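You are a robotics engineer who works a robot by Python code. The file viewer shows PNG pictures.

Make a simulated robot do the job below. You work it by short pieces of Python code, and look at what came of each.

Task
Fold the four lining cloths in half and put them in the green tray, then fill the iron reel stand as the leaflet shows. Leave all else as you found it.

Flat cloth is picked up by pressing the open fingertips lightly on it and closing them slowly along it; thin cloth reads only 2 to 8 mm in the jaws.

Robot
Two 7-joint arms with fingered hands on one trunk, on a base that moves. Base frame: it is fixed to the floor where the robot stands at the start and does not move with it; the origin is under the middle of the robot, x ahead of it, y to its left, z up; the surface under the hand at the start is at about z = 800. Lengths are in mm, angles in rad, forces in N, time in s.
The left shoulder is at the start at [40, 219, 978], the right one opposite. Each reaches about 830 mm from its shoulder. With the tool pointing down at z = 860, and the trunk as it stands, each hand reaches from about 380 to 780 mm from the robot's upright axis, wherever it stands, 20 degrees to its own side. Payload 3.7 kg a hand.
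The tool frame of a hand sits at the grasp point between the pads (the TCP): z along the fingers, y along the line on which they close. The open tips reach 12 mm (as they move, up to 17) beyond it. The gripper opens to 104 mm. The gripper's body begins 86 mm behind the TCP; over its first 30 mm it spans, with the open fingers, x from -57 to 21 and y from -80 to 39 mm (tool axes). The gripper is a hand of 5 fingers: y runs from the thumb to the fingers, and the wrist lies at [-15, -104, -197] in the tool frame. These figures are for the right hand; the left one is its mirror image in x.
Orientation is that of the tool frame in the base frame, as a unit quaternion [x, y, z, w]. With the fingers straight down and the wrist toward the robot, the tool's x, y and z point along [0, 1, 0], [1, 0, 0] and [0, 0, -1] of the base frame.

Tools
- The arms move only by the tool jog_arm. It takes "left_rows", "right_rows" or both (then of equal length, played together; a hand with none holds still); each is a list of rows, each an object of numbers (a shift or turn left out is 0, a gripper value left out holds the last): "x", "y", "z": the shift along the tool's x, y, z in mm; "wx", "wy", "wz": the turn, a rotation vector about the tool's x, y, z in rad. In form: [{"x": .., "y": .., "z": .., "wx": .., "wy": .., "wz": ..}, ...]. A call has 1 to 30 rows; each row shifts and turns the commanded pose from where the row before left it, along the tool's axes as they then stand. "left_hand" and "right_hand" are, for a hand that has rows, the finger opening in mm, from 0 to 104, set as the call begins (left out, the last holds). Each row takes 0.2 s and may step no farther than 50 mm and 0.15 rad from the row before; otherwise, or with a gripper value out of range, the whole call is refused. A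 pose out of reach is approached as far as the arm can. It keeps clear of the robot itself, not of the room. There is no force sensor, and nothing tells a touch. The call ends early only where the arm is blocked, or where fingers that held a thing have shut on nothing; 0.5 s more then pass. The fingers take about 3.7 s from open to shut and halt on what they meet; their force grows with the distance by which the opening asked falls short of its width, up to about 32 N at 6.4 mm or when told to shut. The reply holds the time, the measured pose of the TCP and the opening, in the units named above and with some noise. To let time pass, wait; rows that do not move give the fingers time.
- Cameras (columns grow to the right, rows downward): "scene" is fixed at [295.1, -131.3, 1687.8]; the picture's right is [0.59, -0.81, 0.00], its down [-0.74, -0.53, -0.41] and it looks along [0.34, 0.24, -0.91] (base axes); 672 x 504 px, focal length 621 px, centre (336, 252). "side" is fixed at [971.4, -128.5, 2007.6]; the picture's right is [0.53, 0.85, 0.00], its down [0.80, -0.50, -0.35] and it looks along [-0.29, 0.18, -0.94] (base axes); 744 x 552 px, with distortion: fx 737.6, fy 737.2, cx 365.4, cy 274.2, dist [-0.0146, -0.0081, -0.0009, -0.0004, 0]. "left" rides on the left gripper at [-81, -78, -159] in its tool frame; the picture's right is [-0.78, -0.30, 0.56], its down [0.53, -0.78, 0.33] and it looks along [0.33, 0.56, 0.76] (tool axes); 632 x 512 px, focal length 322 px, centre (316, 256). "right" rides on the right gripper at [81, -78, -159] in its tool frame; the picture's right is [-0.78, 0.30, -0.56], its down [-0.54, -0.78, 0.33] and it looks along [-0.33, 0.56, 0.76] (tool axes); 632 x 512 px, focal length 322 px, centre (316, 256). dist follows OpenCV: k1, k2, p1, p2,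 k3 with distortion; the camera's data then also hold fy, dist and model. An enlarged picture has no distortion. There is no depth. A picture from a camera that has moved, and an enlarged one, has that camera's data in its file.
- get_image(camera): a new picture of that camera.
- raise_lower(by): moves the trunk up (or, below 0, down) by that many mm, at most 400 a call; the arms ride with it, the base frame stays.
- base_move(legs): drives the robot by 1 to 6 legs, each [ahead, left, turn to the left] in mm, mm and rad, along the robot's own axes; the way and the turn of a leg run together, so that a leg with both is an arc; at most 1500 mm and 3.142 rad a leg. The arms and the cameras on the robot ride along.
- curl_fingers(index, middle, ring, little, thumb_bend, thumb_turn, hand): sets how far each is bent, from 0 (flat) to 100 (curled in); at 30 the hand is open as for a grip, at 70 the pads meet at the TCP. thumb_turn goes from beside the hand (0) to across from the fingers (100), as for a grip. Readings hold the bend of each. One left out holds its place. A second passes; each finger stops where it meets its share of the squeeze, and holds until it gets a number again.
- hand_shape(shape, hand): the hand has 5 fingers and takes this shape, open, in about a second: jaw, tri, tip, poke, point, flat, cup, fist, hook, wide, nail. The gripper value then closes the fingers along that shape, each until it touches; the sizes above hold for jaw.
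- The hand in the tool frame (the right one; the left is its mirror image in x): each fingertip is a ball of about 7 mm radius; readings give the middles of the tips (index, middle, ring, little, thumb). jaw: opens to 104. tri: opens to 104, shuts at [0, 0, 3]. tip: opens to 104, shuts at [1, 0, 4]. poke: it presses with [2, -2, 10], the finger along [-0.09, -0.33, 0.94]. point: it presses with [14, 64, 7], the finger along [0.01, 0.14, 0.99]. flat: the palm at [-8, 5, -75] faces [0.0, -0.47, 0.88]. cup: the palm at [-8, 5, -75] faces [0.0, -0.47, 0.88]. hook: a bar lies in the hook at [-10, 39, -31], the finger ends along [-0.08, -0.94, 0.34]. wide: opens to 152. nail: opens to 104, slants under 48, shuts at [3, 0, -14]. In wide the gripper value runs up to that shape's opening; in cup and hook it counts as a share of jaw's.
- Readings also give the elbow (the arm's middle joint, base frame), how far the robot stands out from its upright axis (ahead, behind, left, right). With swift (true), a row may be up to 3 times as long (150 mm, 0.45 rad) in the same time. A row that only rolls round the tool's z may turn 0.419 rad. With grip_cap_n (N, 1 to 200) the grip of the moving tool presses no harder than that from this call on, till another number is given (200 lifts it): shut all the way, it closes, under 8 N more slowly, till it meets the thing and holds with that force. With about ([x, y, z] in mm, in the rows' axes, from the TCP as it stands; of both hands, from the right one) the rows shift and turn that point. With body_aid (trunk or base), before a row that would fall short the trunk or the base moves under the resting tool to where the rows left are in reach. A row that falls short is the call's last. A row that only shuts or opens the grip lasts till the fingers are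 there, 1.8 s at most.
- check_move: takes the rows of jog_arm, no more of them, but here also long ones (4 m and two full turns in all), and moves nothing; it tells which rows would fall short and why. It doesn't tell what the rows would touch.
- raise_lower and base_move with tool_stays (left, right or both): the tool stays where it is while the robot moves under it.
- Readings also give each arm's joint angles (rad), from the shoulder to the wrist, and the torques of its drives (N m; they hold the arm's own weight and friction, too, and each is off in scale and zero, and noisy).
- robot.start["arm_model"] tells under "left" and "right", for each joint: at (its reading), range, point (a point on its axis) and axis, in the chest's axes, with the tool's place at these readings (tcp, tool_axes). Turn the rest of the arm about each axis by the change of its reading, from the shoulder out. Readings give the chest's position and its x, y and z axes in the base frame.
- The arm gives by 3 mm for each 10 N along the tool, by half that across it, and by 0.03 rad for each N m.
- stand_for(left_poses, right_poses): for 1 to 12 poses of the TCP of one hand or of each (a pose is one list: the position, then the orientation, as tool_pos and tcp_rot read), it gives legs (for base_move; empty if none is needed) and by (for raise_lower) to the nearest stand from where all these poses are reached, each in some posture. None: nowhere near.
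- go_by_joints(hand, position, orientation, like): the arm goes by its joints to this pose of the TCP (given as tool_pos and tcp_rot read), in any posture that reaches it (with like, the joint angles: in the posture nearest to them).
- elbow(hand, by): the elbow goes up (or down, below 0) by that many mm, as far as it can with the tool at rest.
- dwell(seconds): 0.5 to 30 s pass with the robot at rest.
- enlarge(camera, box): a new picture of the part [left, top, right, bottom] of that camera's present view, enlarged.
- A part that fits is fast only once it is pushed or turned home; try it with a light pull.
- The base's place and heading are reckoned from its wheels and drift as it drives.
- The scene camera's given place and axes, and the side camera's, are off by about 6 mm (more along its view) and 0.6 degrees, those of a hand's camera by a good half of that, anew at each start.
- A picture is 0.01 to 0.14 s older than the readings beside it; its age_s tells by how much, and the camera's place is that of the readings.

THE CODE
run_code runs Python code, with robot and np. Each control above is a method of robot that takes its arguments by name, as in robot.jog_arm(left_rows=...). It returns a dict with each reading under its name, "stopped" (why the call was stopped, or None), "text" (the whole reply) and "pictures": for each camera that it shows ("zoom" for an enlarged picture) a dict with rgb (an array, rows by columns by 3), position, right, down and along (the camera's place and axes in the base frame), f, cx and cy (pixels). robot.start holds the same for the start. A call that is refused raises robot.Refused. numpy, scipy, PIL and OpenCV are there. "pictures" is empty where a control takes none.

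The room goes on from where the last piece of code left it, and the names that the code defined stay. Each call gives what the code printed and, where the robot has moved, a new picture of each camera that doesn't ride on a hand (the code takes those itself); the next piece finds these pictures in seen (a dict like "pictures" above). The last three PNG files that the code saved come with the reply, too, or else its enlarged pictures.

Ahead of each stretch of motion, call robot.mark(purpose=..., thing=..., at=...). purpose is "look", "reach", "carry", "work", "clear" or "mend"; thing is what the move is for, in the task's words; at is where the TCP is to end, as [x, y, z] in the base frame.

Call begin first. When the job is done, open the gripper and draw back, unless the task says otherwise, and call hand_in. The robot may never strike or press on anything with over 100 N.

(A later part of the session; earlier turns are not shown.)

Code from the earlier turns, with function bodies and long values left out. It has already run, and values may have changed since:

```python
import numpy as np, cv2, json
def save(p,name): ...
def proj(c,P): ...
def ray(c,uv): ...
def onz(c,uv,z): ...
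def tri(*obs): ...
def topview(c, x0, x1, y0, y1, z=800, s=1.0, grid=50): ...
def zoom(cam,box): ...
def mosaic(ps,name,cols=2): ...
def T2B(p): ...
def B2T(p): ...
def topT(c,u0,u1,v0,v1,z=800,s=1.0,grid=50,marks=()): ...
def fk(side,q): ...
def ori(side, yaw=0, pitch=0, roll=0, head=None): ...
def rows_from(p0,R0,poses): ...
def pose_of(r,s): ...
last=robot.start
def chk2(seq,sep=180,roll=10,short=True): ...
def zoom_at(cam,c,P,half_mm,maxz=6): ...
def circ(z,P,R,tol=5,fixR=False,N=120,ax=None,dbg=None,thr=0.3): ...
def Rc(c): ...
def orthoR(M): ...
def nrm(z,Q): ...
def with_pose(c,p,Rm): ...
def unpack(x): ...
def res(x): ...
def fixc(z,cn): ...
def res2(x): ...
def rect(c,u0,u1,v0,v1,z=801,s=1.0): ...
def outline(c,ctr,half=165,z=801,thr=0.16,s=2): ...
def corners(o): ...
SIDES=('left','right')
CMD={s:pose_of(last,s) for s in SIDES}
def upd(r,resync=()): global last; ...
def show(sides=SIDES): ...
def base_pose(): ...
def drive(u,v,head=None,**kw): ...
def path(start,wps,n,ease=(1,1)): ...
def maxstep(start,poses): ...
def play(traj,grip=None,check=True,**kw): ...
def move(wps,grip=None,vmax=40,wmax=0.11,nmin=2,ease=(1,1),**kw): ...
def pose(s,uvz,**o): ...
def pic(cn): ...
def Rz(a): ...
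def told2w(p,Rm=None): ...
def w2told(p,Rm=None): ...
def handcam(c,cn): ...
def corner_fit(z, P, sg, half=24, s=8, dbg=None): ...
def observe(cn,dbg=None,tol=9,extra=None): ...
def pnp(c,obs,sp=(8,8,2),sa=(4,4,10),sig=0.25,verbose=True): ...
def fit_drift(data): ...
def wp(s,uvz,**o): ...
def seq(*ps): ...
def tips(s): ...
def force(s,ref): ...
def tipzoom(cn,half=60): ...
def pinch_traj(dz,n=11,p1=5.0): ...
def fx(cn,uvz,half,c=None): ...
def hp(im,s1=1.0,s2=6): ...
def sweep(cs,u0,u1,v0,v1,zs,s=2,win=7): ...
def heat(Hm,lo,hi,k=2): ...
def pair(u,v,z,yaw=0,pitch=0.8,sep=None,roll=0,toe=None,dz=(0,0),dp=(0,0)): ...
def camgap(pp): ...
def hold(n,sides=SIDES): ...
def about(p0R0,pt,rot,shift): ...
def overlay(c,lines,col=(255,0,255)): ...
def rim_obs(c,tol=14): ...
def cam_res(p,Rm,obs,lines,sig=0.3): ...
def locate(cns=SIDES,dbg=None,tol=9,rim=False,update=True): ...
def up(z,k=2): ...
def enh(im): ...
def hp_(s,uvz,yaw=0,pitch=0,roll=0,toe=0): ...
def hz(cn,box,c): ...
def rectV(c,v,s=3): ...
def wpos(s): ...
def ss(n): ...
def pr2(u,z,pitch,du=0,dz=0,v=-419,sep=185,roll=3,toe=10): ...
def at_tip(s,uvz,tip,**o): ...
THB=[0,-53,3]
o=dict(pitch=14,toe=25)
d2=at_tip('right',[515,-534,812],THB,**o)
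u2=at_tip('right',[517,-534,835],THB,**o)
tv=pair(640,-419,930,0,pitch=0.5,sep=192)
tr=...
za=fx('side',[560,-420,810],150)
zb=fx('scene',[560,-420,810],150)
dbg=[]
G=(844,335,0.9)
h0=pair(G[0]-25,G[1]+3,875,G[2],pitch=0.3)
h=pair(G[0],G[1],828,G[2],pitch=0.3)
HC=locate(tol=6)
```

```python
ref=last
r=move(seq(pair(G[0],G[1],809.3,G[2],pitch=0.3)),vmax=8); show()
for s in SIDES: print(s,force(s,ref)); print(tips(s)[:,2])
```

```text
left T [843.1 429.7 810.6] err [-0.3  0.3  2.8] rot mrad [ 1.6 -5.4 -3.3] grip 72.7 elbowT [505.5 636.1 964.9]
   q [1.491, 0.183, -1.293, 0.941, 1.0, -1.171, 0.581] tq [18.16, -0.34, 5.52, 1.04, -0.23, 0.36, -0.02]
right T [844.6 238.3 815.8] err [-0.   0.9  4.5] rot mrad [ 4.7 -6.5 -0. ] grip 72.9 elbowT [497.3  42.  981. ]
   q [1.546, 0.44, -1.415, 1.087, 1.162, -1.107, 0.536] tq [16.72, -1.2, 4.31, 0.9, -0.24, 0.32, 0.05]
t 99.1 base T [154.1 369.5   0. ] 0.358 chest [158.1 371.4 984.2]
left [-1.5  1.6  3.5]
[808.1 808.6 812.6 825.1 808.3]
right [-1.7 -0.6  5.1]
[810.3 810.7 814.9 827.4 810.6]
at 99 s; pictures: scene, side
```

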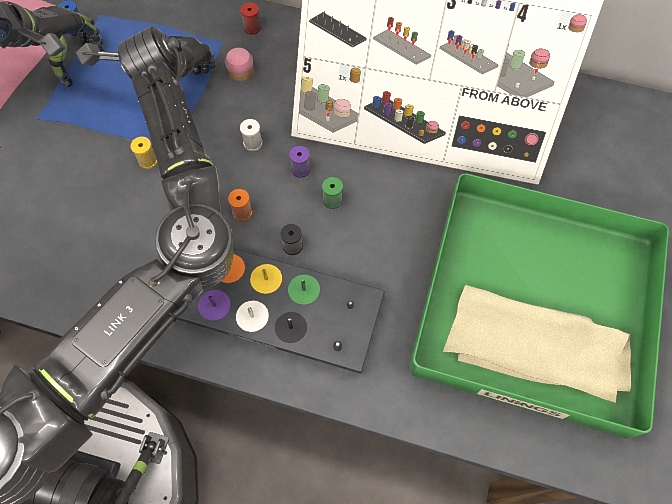

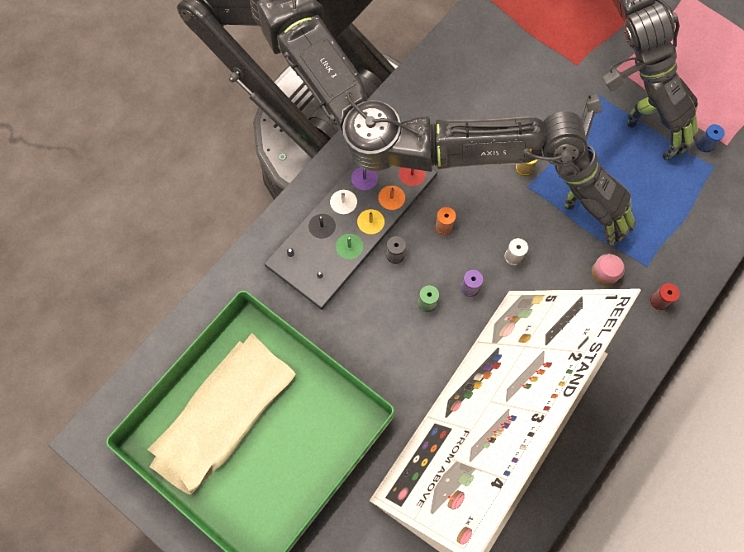

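```python
d=pair(G[0],G[1],809.3,G[2],pitch=-0.05,dz=(0,0.8))
robot.mark(purpose='work',thing='blue lining cloth',at=d['right'][0].tolist())
r=play({s:[d[s]]*15 for s in SIDES},grip=0,grip_cap_n=7.5); show()
for s in SIDES: print(s,force(s,ref),last[s+'_fingertips'],last[s+'_bend'])
mosaic([pic('left'),pic('right'),tipzoom('left'),tipzoom('right')],'a.png')
zc=fx('side',[844,335,800],170); topT(zc,690,1000,180,500,z=801,s=2.5,grid=25).save('b.png')
```

```text
STOPPED: stopped in row 15 (left hand): the held thing left the tool; the commanded pose is now the measured one
t: 102.9
left_tool_pos: [652.7, 686.0, 810.8]
left_tcp_rot: [0.645, 0.764, 0.003, 0.003]
left_grip_width: 16.6
left_shape: jaw
left_bend: [71.0, 50.0, 71.0, 52.0, 66.0, 100.0]
left_fingertips: [[-5.7, 1.3, 3.2], [10.7, 32.9, 4.6], [27.6, 3.8, 0.5], [43.1, 33.0, -11.7], [0.1, -13.7, 3.0]]
left_joint angles: [1.492, 0.18, -1.29, 0.934, 1.004, -1.173, 0.574]
left_joint torques: [19.29, 0.52, 5.61, 1.41, -0.24, 0.49, 0.13]
left_elbow: [266.1, 768.0, 965.1]
right_tool_pos: [718.2, 506.4, 816.0]
right_tcp_rot: [0.5, 0.866, 0.004, 0.003]
right_grip_width: 23.9
right_shape: jaw
right_bend: [68.0, 55.0, 63.0, 63.0, 64.0, 100.0]
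right_fingertips: [[6.4, 11.1, 2.6], [-10.4, 27.9, 4.1], [-26.7, 17.2, -0.6], [-41.4, 18.1, -11.6], [0.9, -9.7, 0.6]]
right_joint angles: [1.548, 0.435, -1.414, 1.077, 1.166, -1.107, 0.525]
right_joint torques: [19.04, -0.55, 5.21, 0.8, -0.21, 0.35, 0.01]
right_elbow: [454.9, 206.0, 980.8]
left joints allow a turn about the tool's z of: [0.698, -0.873]
right joints allow a turn about the tool's z of: [1.222, -0.873]
trunk travel left (down, up): [-221.0, 250.0]
robot x, y, heading: [22.3, 399.7, 0.358]
stands out: [760.0, 430.0, 330.0, 410.0]
chest position: [25.9, 402.9, 984.1]
chest axes: [[0.9366, 0.3505, -0.0026], [-0.3505, 0.9366, 0.0004], [0.0026, 0.0005, 1.0]]
stopped in row 15 (left hand): the held thing left the tool; the commanded pose is now the measured one
left T [843.8 429.7 810.8] err [0. 0. 0.] rot mrad [0. 0. 0.] grip 16.6 elbowT [506.5 635.7 965.1]
   q [1.492, 0.18, -1.29, 0.934, 1.004, -1.173, 0.574] tq [19.29, 0.52, 5.61, 1.41, -0.24, 0.49, 0.13]
right T [845.8 238.5 816. ] err [0. 0. 0.] rot mrad [0. 0. 0.] grip 23.9 elbowT [497.5  42.9 980.8]
   q [1.548, 0.435, -1.414, 1.077, 1.166, -1.107, 0.525] tq [19.04, -0.55, 5.21, 0.8, -0.21, 0.35, 0.01]
t 102.9 base T [154.  369.5   0. ] 0.358 chest [158.5 371.3 984.1]
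left [-0.2  0.2  1.5] [[-5.7, 1.3, 3.2], [10.7, 32.9, 4.6], [27.6, 3.8, 0.5], [43.1, 33.0, -11.7], [0.1, -13.7, 3.0]] [71.0, 50.0, 71.0, 52.0, 66.0, 100.0]
right [-0.1  0.7  1.2] [[6.4, 11.1, 2.6], [-10.4, 27.9, 4.1], [-26.7, 17.2, -0.6], [-41.4, 18.1, -11.6], [0.9, -9.7, 0.6]] [68.0, 55.0, 63.0, 63.0, 64.0, 100.0]
at 103 s; pictures: scene, side, a.png, b.png
```

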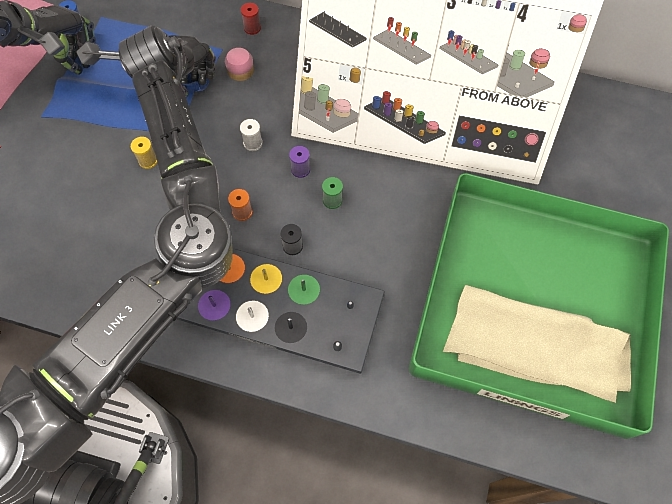

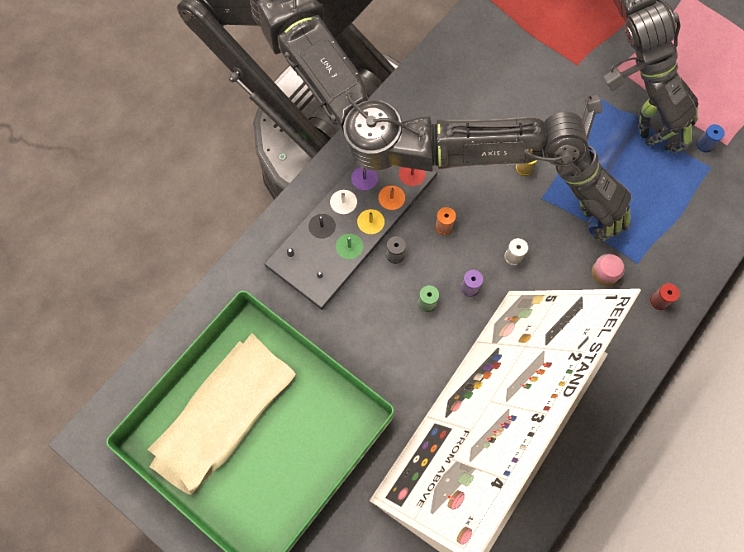

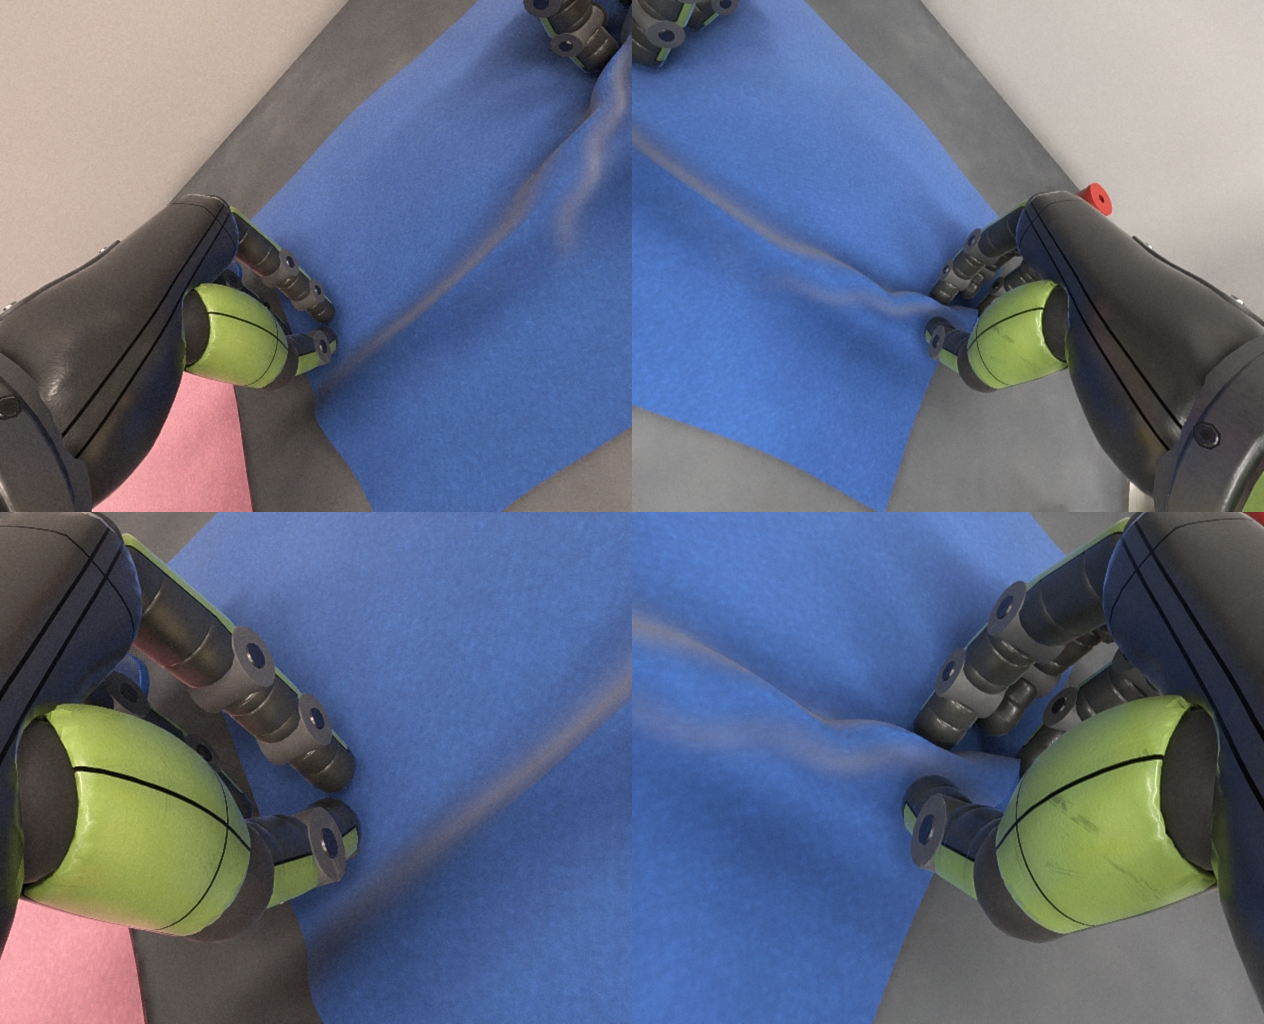

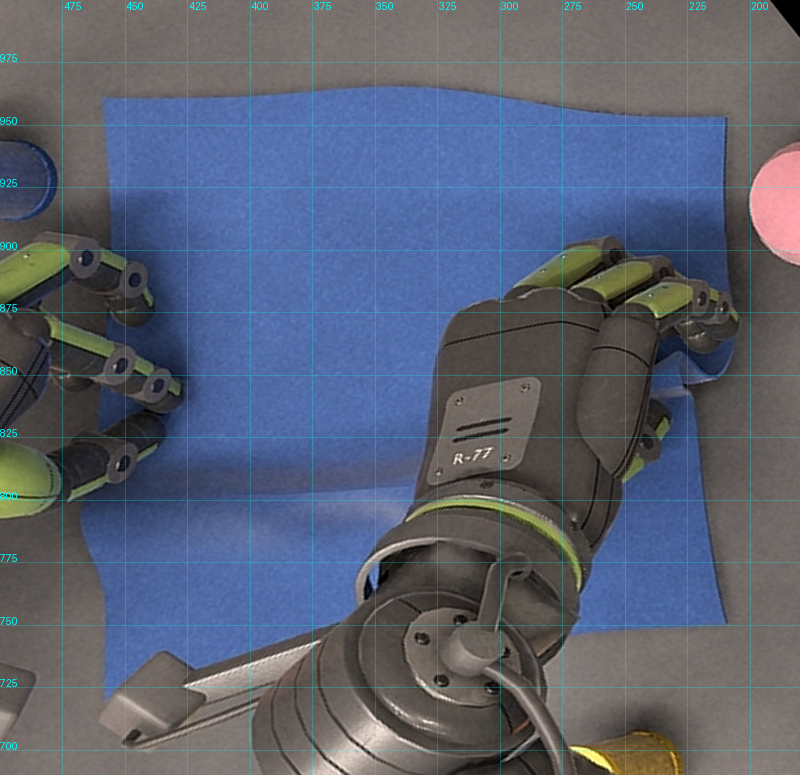

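```python
hl=hp_('left',[860,432,826],yaw=0.9,pitch=0.7,toe=10)
robot.mark(purpose='mend',thing='blue lining cloth',at=hl[0].tolist())
upl=(CMD['left'][0]+[0,0,14],CMD['left'][1]); dr=(CMD['right'][0]-[0,0,1.5],CMD['right'][1])
tr={'left':path(CMD['left'],[upl],2,ease=(0,0))+path(upl,[hl],4),'right':[dr]*6}
r=play(tr,grip=0,grip_cap_n=200); show()
r=upd(robot.curl_fingers(index=69,middle=69,ring=69,little=69,thumb_bend=30,hand='left'),()); print(r['t'])
for s in SIDES: print(s,last[s+'_fingertips'],last[s+'_bend'])
mosaic([pic('left'),pic('right'),tipzoom('left'),tipzoom('right')],'a.png')
zc=fx('side',[844,335,800],170); topT(zc,690,1000,180,500,z=801,s=2.5,grid=25).save('b.png'); print(tips('left'))
```

```text
left T [861.1 429.4 823.6] err [ 0.2 -0.9 -0.9] rot mrad [-0.2  0.6 -3.3] grip 0.7 elbowT [508.3 613.7 976. ]
   q [1.524, 0.112, -1.265, 0.777, 1.026, -1.15, 0.483] tq [20.64, 0.83, 5.47, 1.72, -0.39, 0.68, 0.11]
right T [846.2 238.6 816.9] err [0.4 0.1 2.4] rot mrad [ 4.1 -1.7  0. ] grip 5.8 elbowT [498.   43.8 981. ]
   q [1.548, 0.433, -1.41, 1.073, 1.168, -1.107, 0.524] tq [16.95, -0.98, 3.82, 1.22, -0.22, 0.36, 0.02]
t 104.7 base T [154.1 369.5   0. ] 0.358 chest [158.2 371.3 984.2]
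106.1
left [[-7.0, 15.4, 7.2], [10.8, 8.8, 3.1], [27.6, 8.6, 0.2], [42.2, 9.8, -12.6], [8.4, -58.0, 1.0]] [59.0, 69.0, 69.0, 69.0, 29.0, 100.0]
right [[7.0, 8.8, 5.1], [-10.8, 13.9, 2.9], [-27.4, 5.9, -0.3], [-42.9, 7.9, -12.3], [-1.8, 3.2, -2.0]] [67.0, 66.0, 71.0, 70.0, 72.0, 100.0]
[[874.3 422.3 818. ]
 [870.6 441.  822. ]
 [873.1 457.6 825. ]
 [876.5 471.8 837.8]
 [804.2 449.4 823.3]]
at 106 s; pictures: scene, side, a.png, b.png
```

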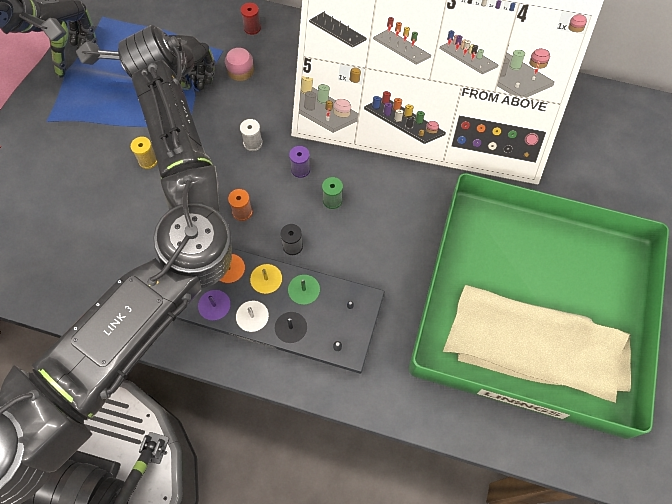

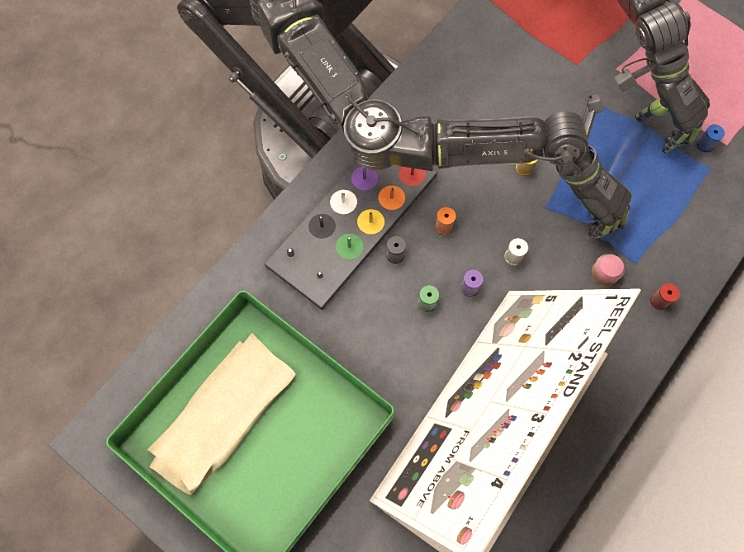

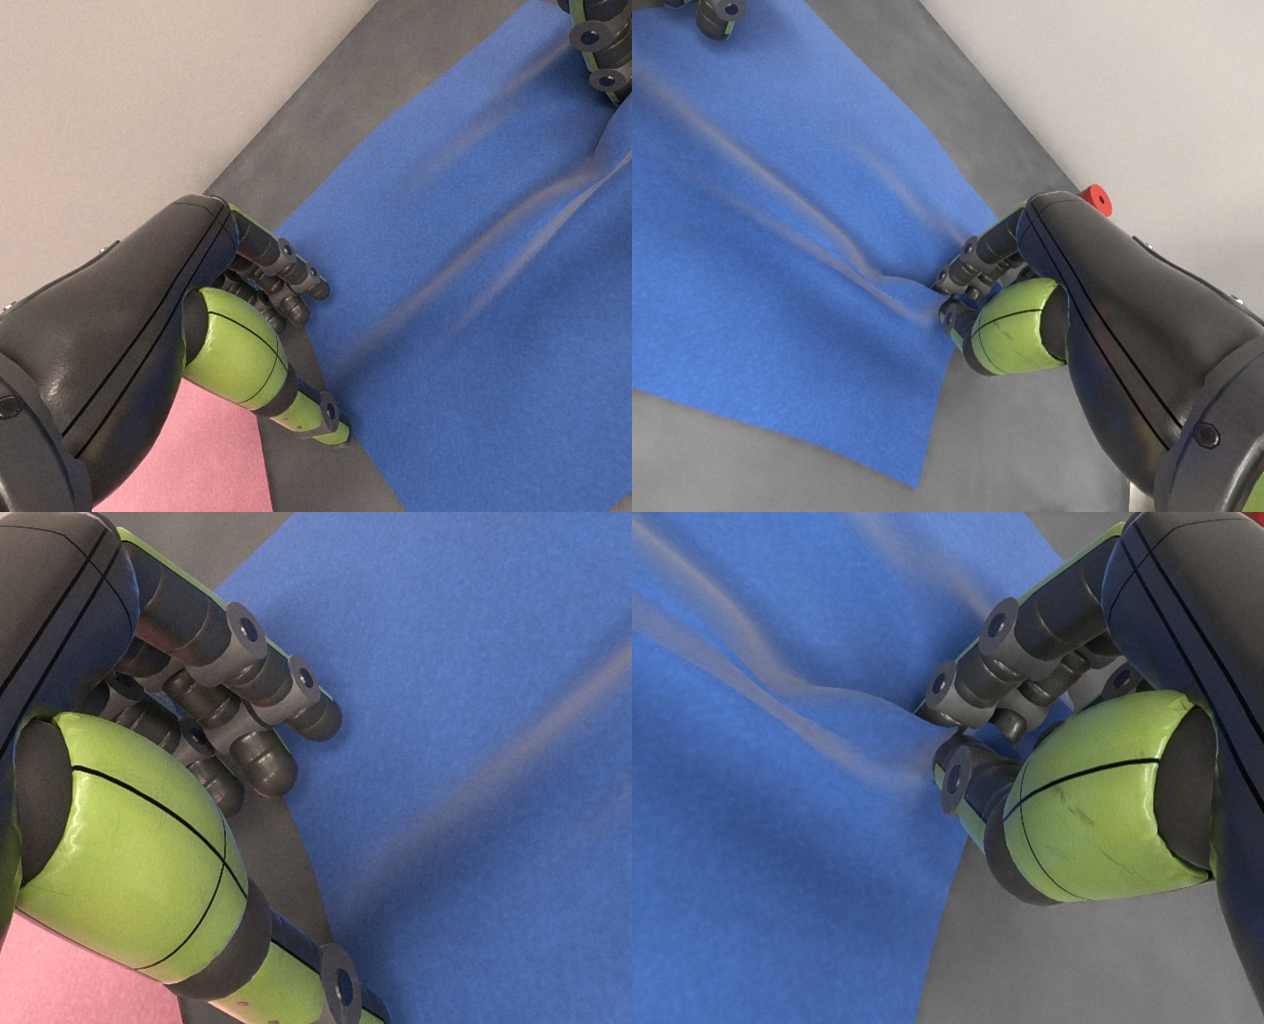

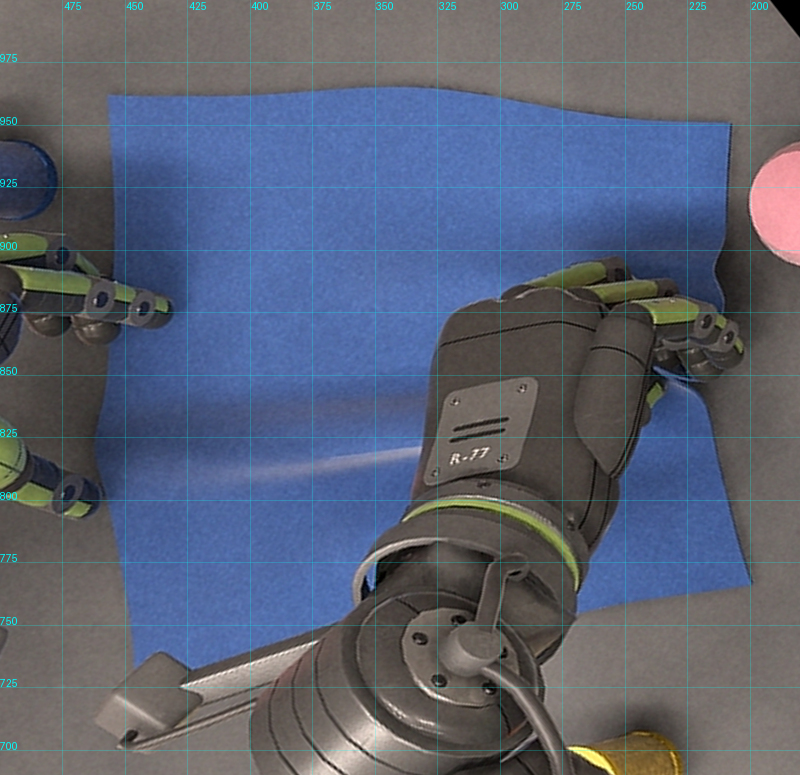

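```python
zb=fx('scene',[800,420,800],130); zs=fx('side',[800,420,800],130); HL=handcam(pic('left'),'left')
mosaic([enh(np.asarray(topT(t,690,1000,330,500,z=801,s=3,grid=25))) for t in (zb,zs,HL)],'a.png',3)
```

```text
at 106 s; pictures: a.png
```

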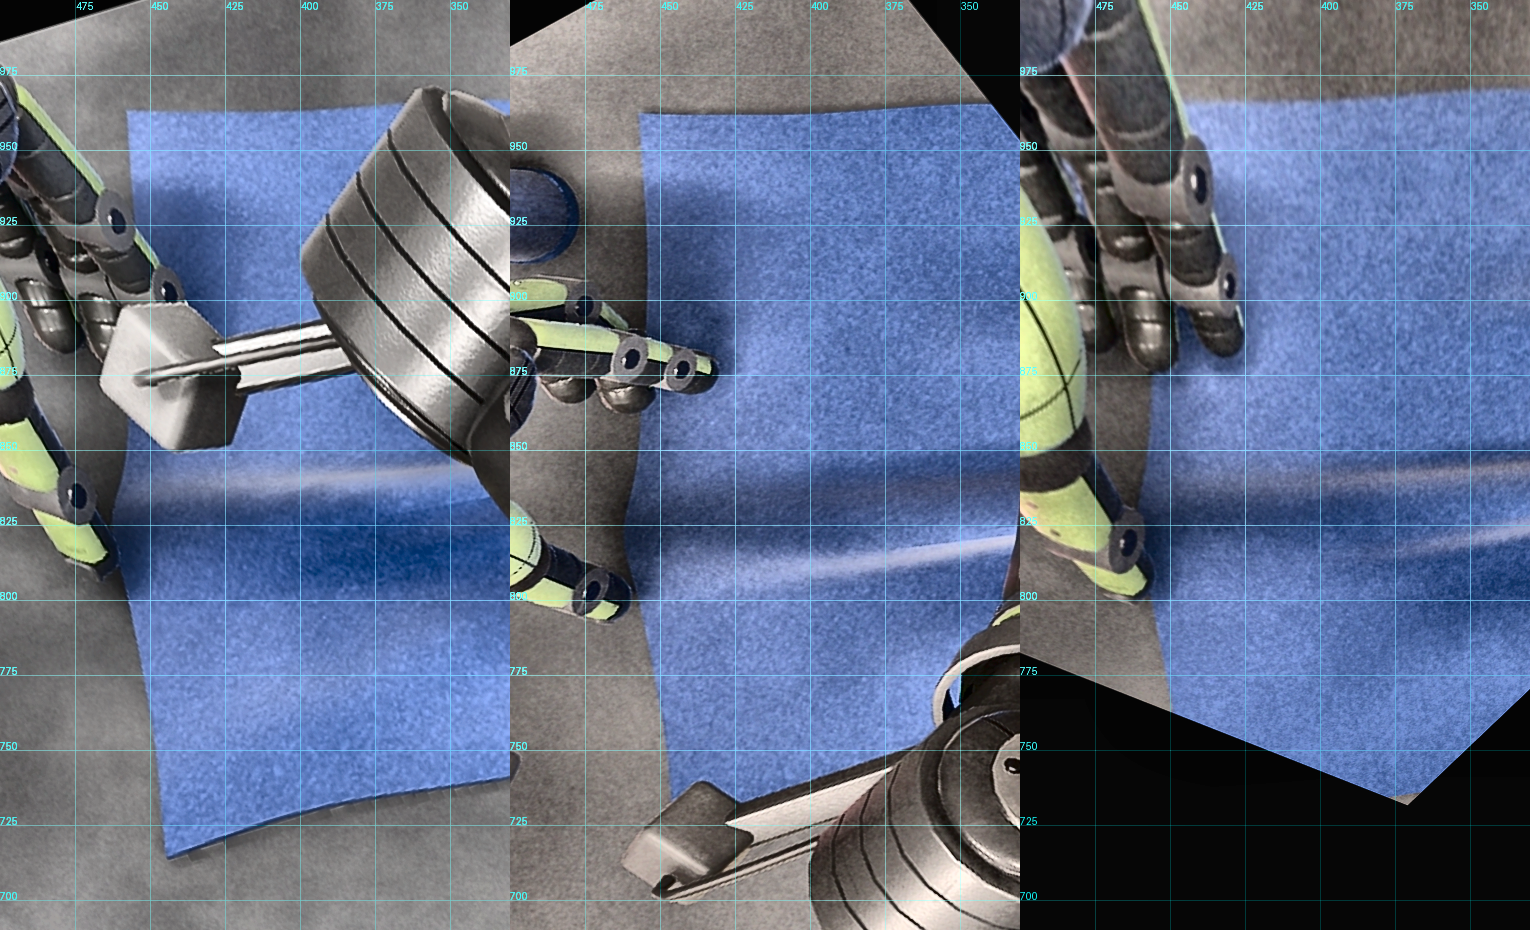

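```python
robot.mark(purpose='mend',thing='blue lining cloth',at=hp_('left',[853,427,809.3])[0].tolist())
r=upd(robot.curl_fingers(index=56,middle=56,ring=56,little=56,thumb_bend=35,thumb_turn=98,hand='left'))
print(last['left_fingertips'],last['left_bend']); ref=last
dl=hp_('left',[853,427,809.0],yaw=0.9,pitch=0.4,toe=12); print(camgap({'left':dl,'right':CMD['right']}))
r=move({'left':[dl]},vmax=8); show(('left',)); print(force('left',ref),last['left_fingertips'],last['left_bend']); print(tips('left'))
mosaic([pic('left'),tipzoom('left')],'a.png')
```

```text
[[-5.7, 26.0, 4.2], [11.0, 25.5, 4.0], [28.5, 26.2, 0.1], [43.5, 28.1, -11.9], [-3.2, -54.4, 2.9]] [56.0, 56.0, 56.0, 56.0, 34.0, 96.0]
52.93673883219071
left T [854.9 425.9 810.4] err [1.1 0.5 2.9] rot mrad [-0.6 -0.2  0.4] grip 64.2 elbowT [507.9 619.4 967. ]
   q [1.496, 0.127, -1.265, 0.817, 1.023, -1.14, 0.476] tq [15.35, -0.51, 4.49, 2.07, 0.38, -0.12, -0.03]
t 108.0 base T [154.1 369.5   0. ] 0.358 chest [157.8 371.6 984.2]
[2.4 1.1 7.1] [[-5.7, 26.0, 4.2], [10.4, 26.8, 3.9], [28.5, 26.2, 0.1], [43.5, 28.1, -11.9], [-2.6, -52.6, 3.4]] [55.0, 56.0, 56.0, 56.0, 34.0, 96.0]
[[878.6 416.9 807.9]
 [882.5 432.6 808.2]
 [885.3 450.5 812. ]
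 [890.  464.8 824. ]
 [802.  435.1 808.1]]
at 108 s; pictures: scene, side, a.png
```

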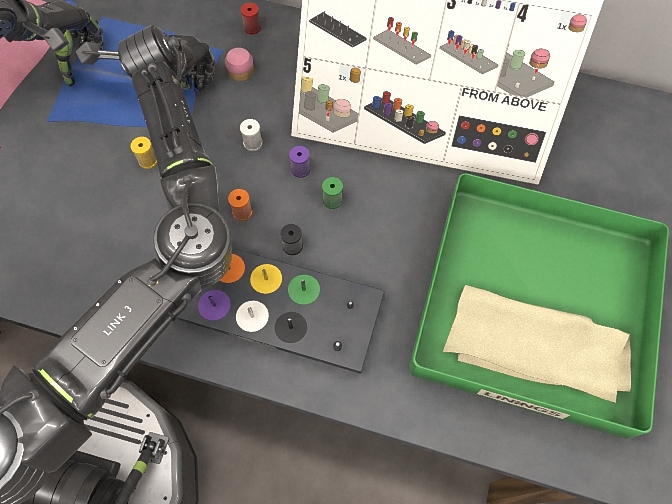

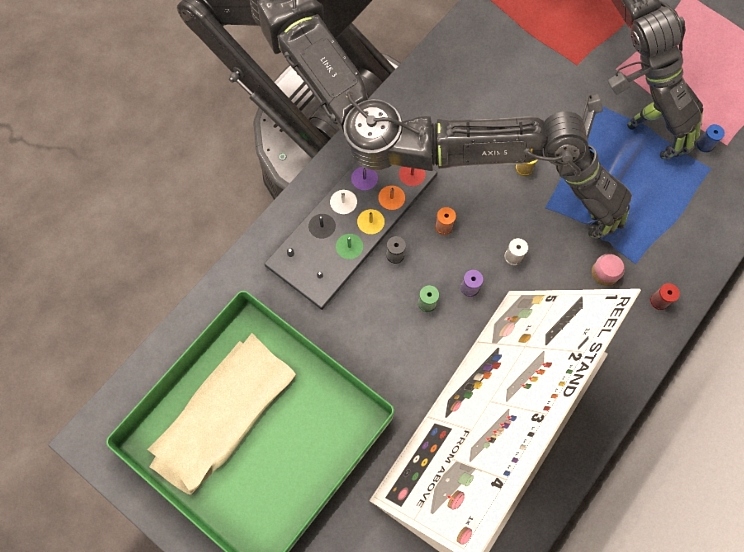

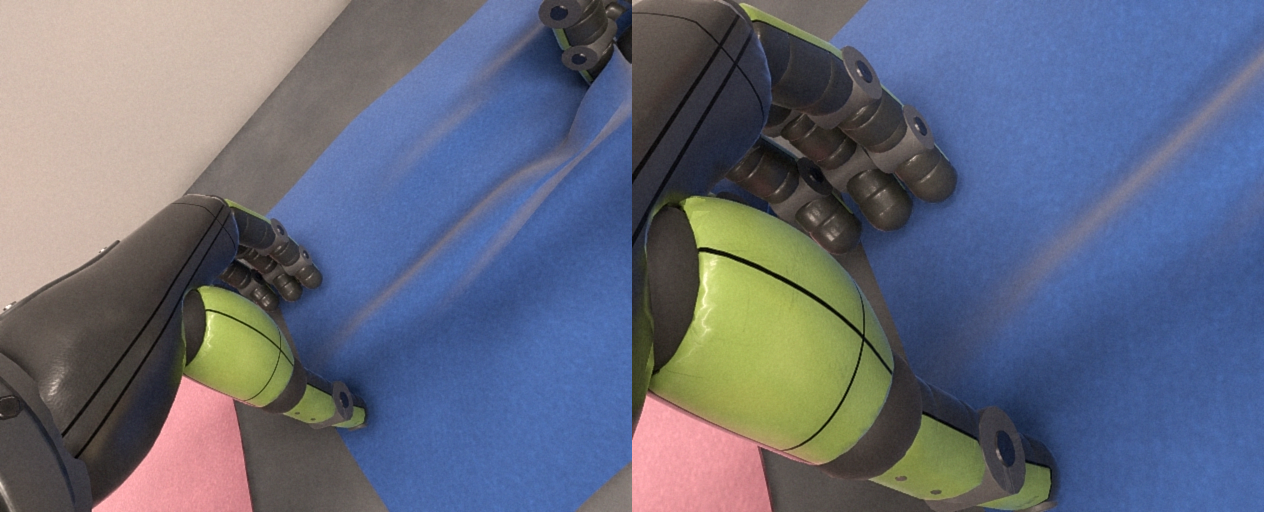

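```python
robot.mark(purpose='work',thing='blue lining cloth',at=dl[0].tolist())
r=upd(robot.curl_fingers(thumb_bend=68,thumb_turn=100,hand='left')); show(('left',))
print(force('left',ref),last['left_fingertips'],last['left_bend']); print(tips('left'))
mosaic([pic('left'),tipzoom('left')],'a.png')
zb=fx('scene',[800,420,800],130); zs=fx('side',[844,335,800],170)
mosaic([enh(np.asarray(topT(t,690,1000,180,500,z=801,s=2.5,grid=25))) for t in (zb,zs)],'b.png',2)
```

```text
left T [852.1 424.9 812. ] err [-1.8 -0.5  4.5] rot mrad [ 0.7  9.7 -2.4] grip 33.1 elbowT [508.4 616.9 968. ]
   q [1.497, 0.122, -1.264, 0.808, 1.031, -1.15, 0.468] tq [15.47, -0.15, 3.92, 0.24, -0.7, 1.2, 0.03]
t 108.9 base T [153.9 369.5   0. ] 0.358 chest [156.  371.5 984.2]
[-8.9  3.1 10.3] [[-6.4, 25.1, 3.6], [10.4, 26.8, 3.9], [28.5, 26.2, 0.1], [43.5, 28.1, -11.9], [1.3, -21.9, 5.7]] [56.0, 56.0, 56.0, 56.0, 64.0, 100.0]
[[874.6 415.3 809.8]
 [879.6 431.5 809.5]
 [882.5 449.4 813.3]
 [887.3 463.7 825.3]
 [830.  432.1 807.9]]
at 109 s; pictures: scene, side, a.png, b.png
```

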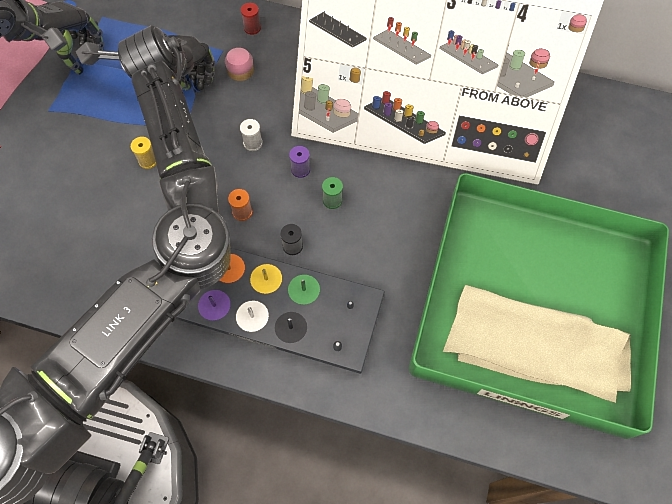

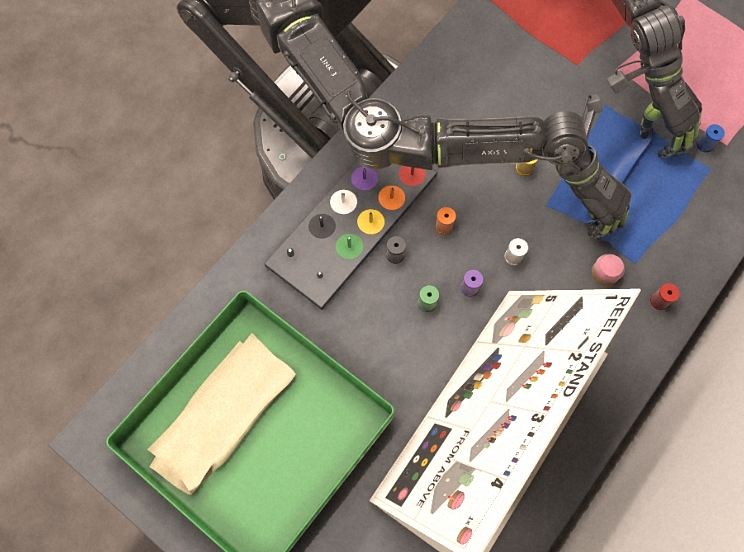

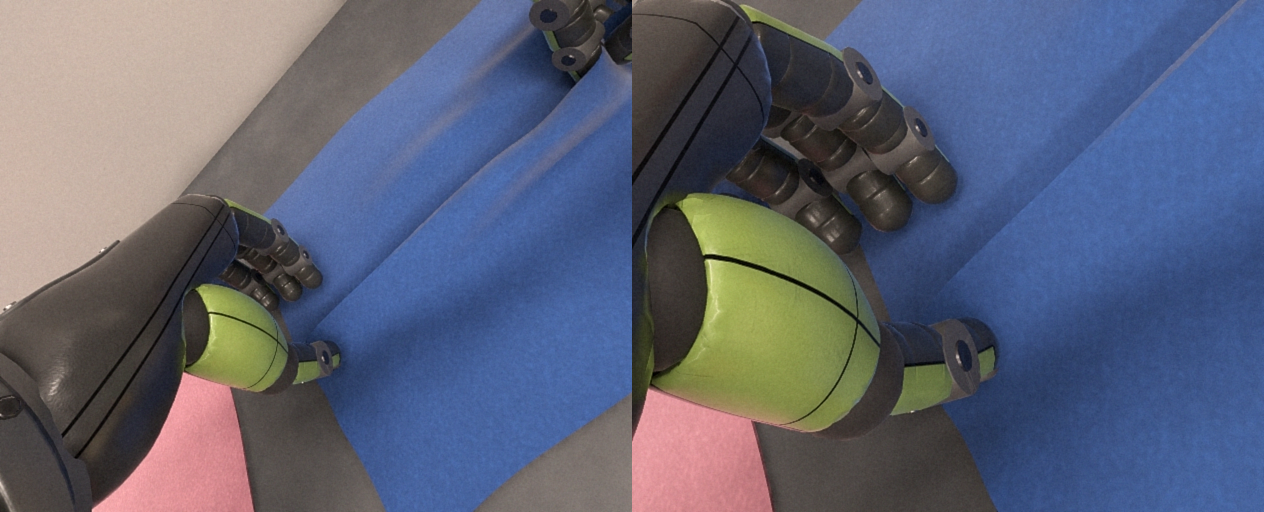

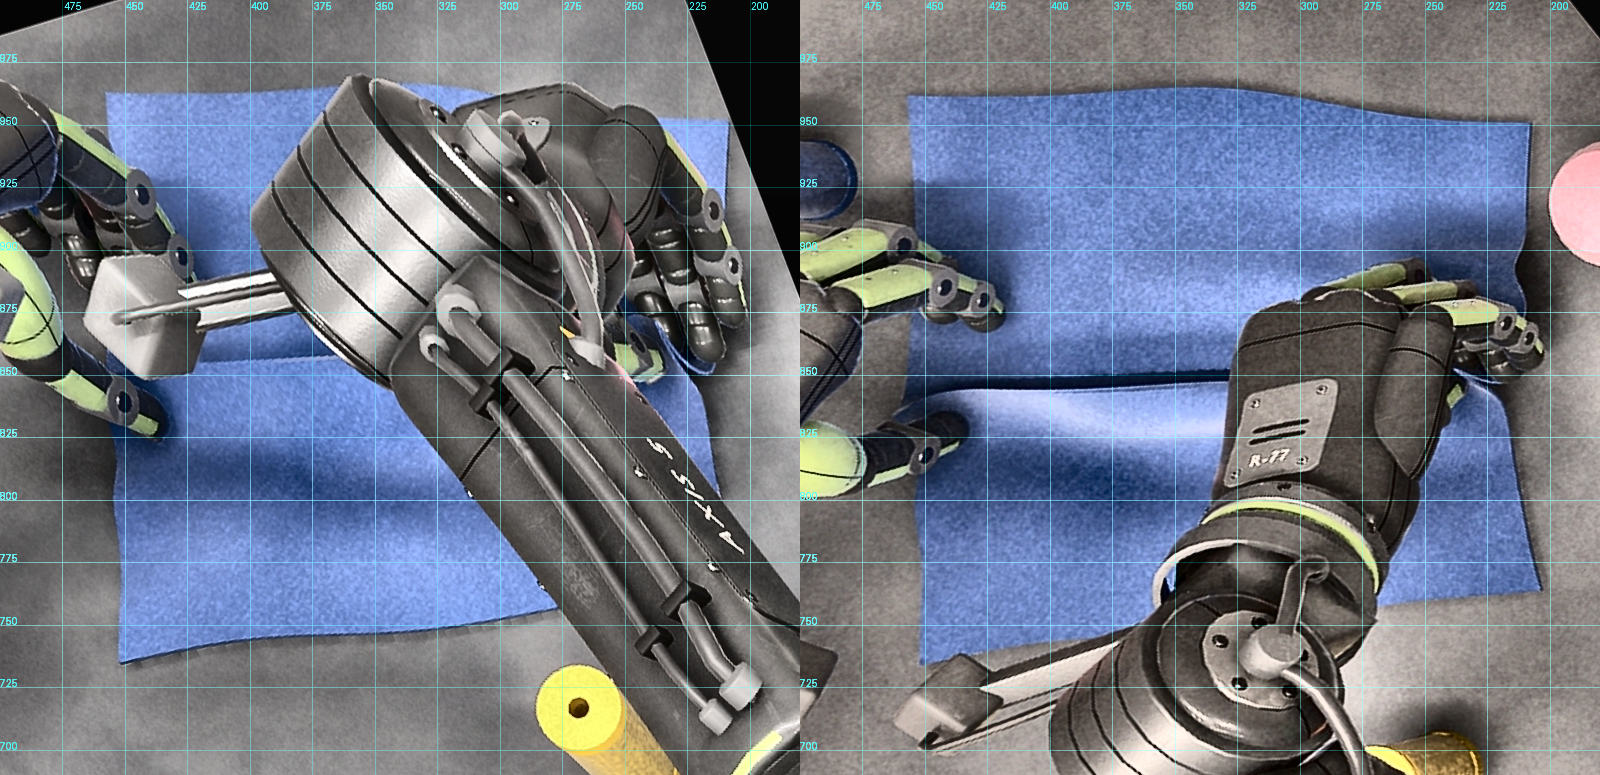

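```python
dl=hp_('left',[853,427,809.6],yaw=0.9,pitch=-1.3,toe=12)
robot.mark(purpose='work',thing='blue lining cloth',at=dl[0].tolist())
r=play({'left':[dl]*2}); print(force('left',ref),last['left_fingertips'],last['left_bend']); print(tips('left')[:,2])
r=play({'left':[dl]*8},grip=0); show()
print(force('left',ref),last['left_fingertips'],last['left_bend']); print(tips('left'))
mosaic([pic('left'),pic('right'),tipzoom('left',45),tipzoom('right',45)],'a.png')
zb=fx('scene',[800,420,800],130); zs=fx('side',[844,335,800],170)
mosaic([enh(np.asarray(topT(t,690,1000,180,500,z=801,s=2.5,grid=25))) for t in (zb,zs)],'b.png',2)
```

```text
[-4.7  1.2  8.6] [[-6.4, 25.1, 3.6], [10.6, 24.9, 3.3], [28.5, 26.2, 0.1], [43.5, 28.1, -11.9], [0.7, -17.7, 3.9]] [56.0, 56.0, 56.0, 56.0, 66.0, 100.0]
[808.8 809.  812.  823.8 809.4]
left T [854.8 425.6 808.2] err [0.9 0.3 0.1] rot mrad [-3.5 -4.1 -2.4] grip 6.0 elbowT [508.8 612.8 968.2]
   q [1.499, 0.106, -1.257, 0.77, 1.045, -1.148, 0.443] tq [18.4, -1.26, 4.89, 1.83, 0.19, 0.19, 0.08]
right T [845.6 239.2 816.6] err [-0.2  0.7  2.1] rot mrad [ 2.8 -0.2  1.7] grip 4.6 elbowT [498.   43.7 981. ]
   q [1.548, 0.433, -1.41, 1.072, 1.169, -1.107, 0.522] tq [16.88, 0.09, 3.98, 1.02, -0.39, 0.42, 0.1]
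t 111.9 base T [154.  369.5   0. ] 0.358 chest [157.8 371.5 984.1]
[1.2 1.8 3.4] [[-8.4, 8.6, 2.2], [10.9, 4.8, 1.0], [28.2, 8.8, 0.7], [41.9, 10.2, -12.4], [-1.3, 10.5, -5.6]] [71.0, 71.0, 70.0, 69.0, 77.0, 100.0]
[[860.7 417.4 807.4]
 [860.8 437.  808.5]
 [868.1 453.2 808.6]
 [872.3 466.4 821.6]
 [864.1 424.  815.1]]
at 112 s; pictures: scene, side, a.png, b.png
```

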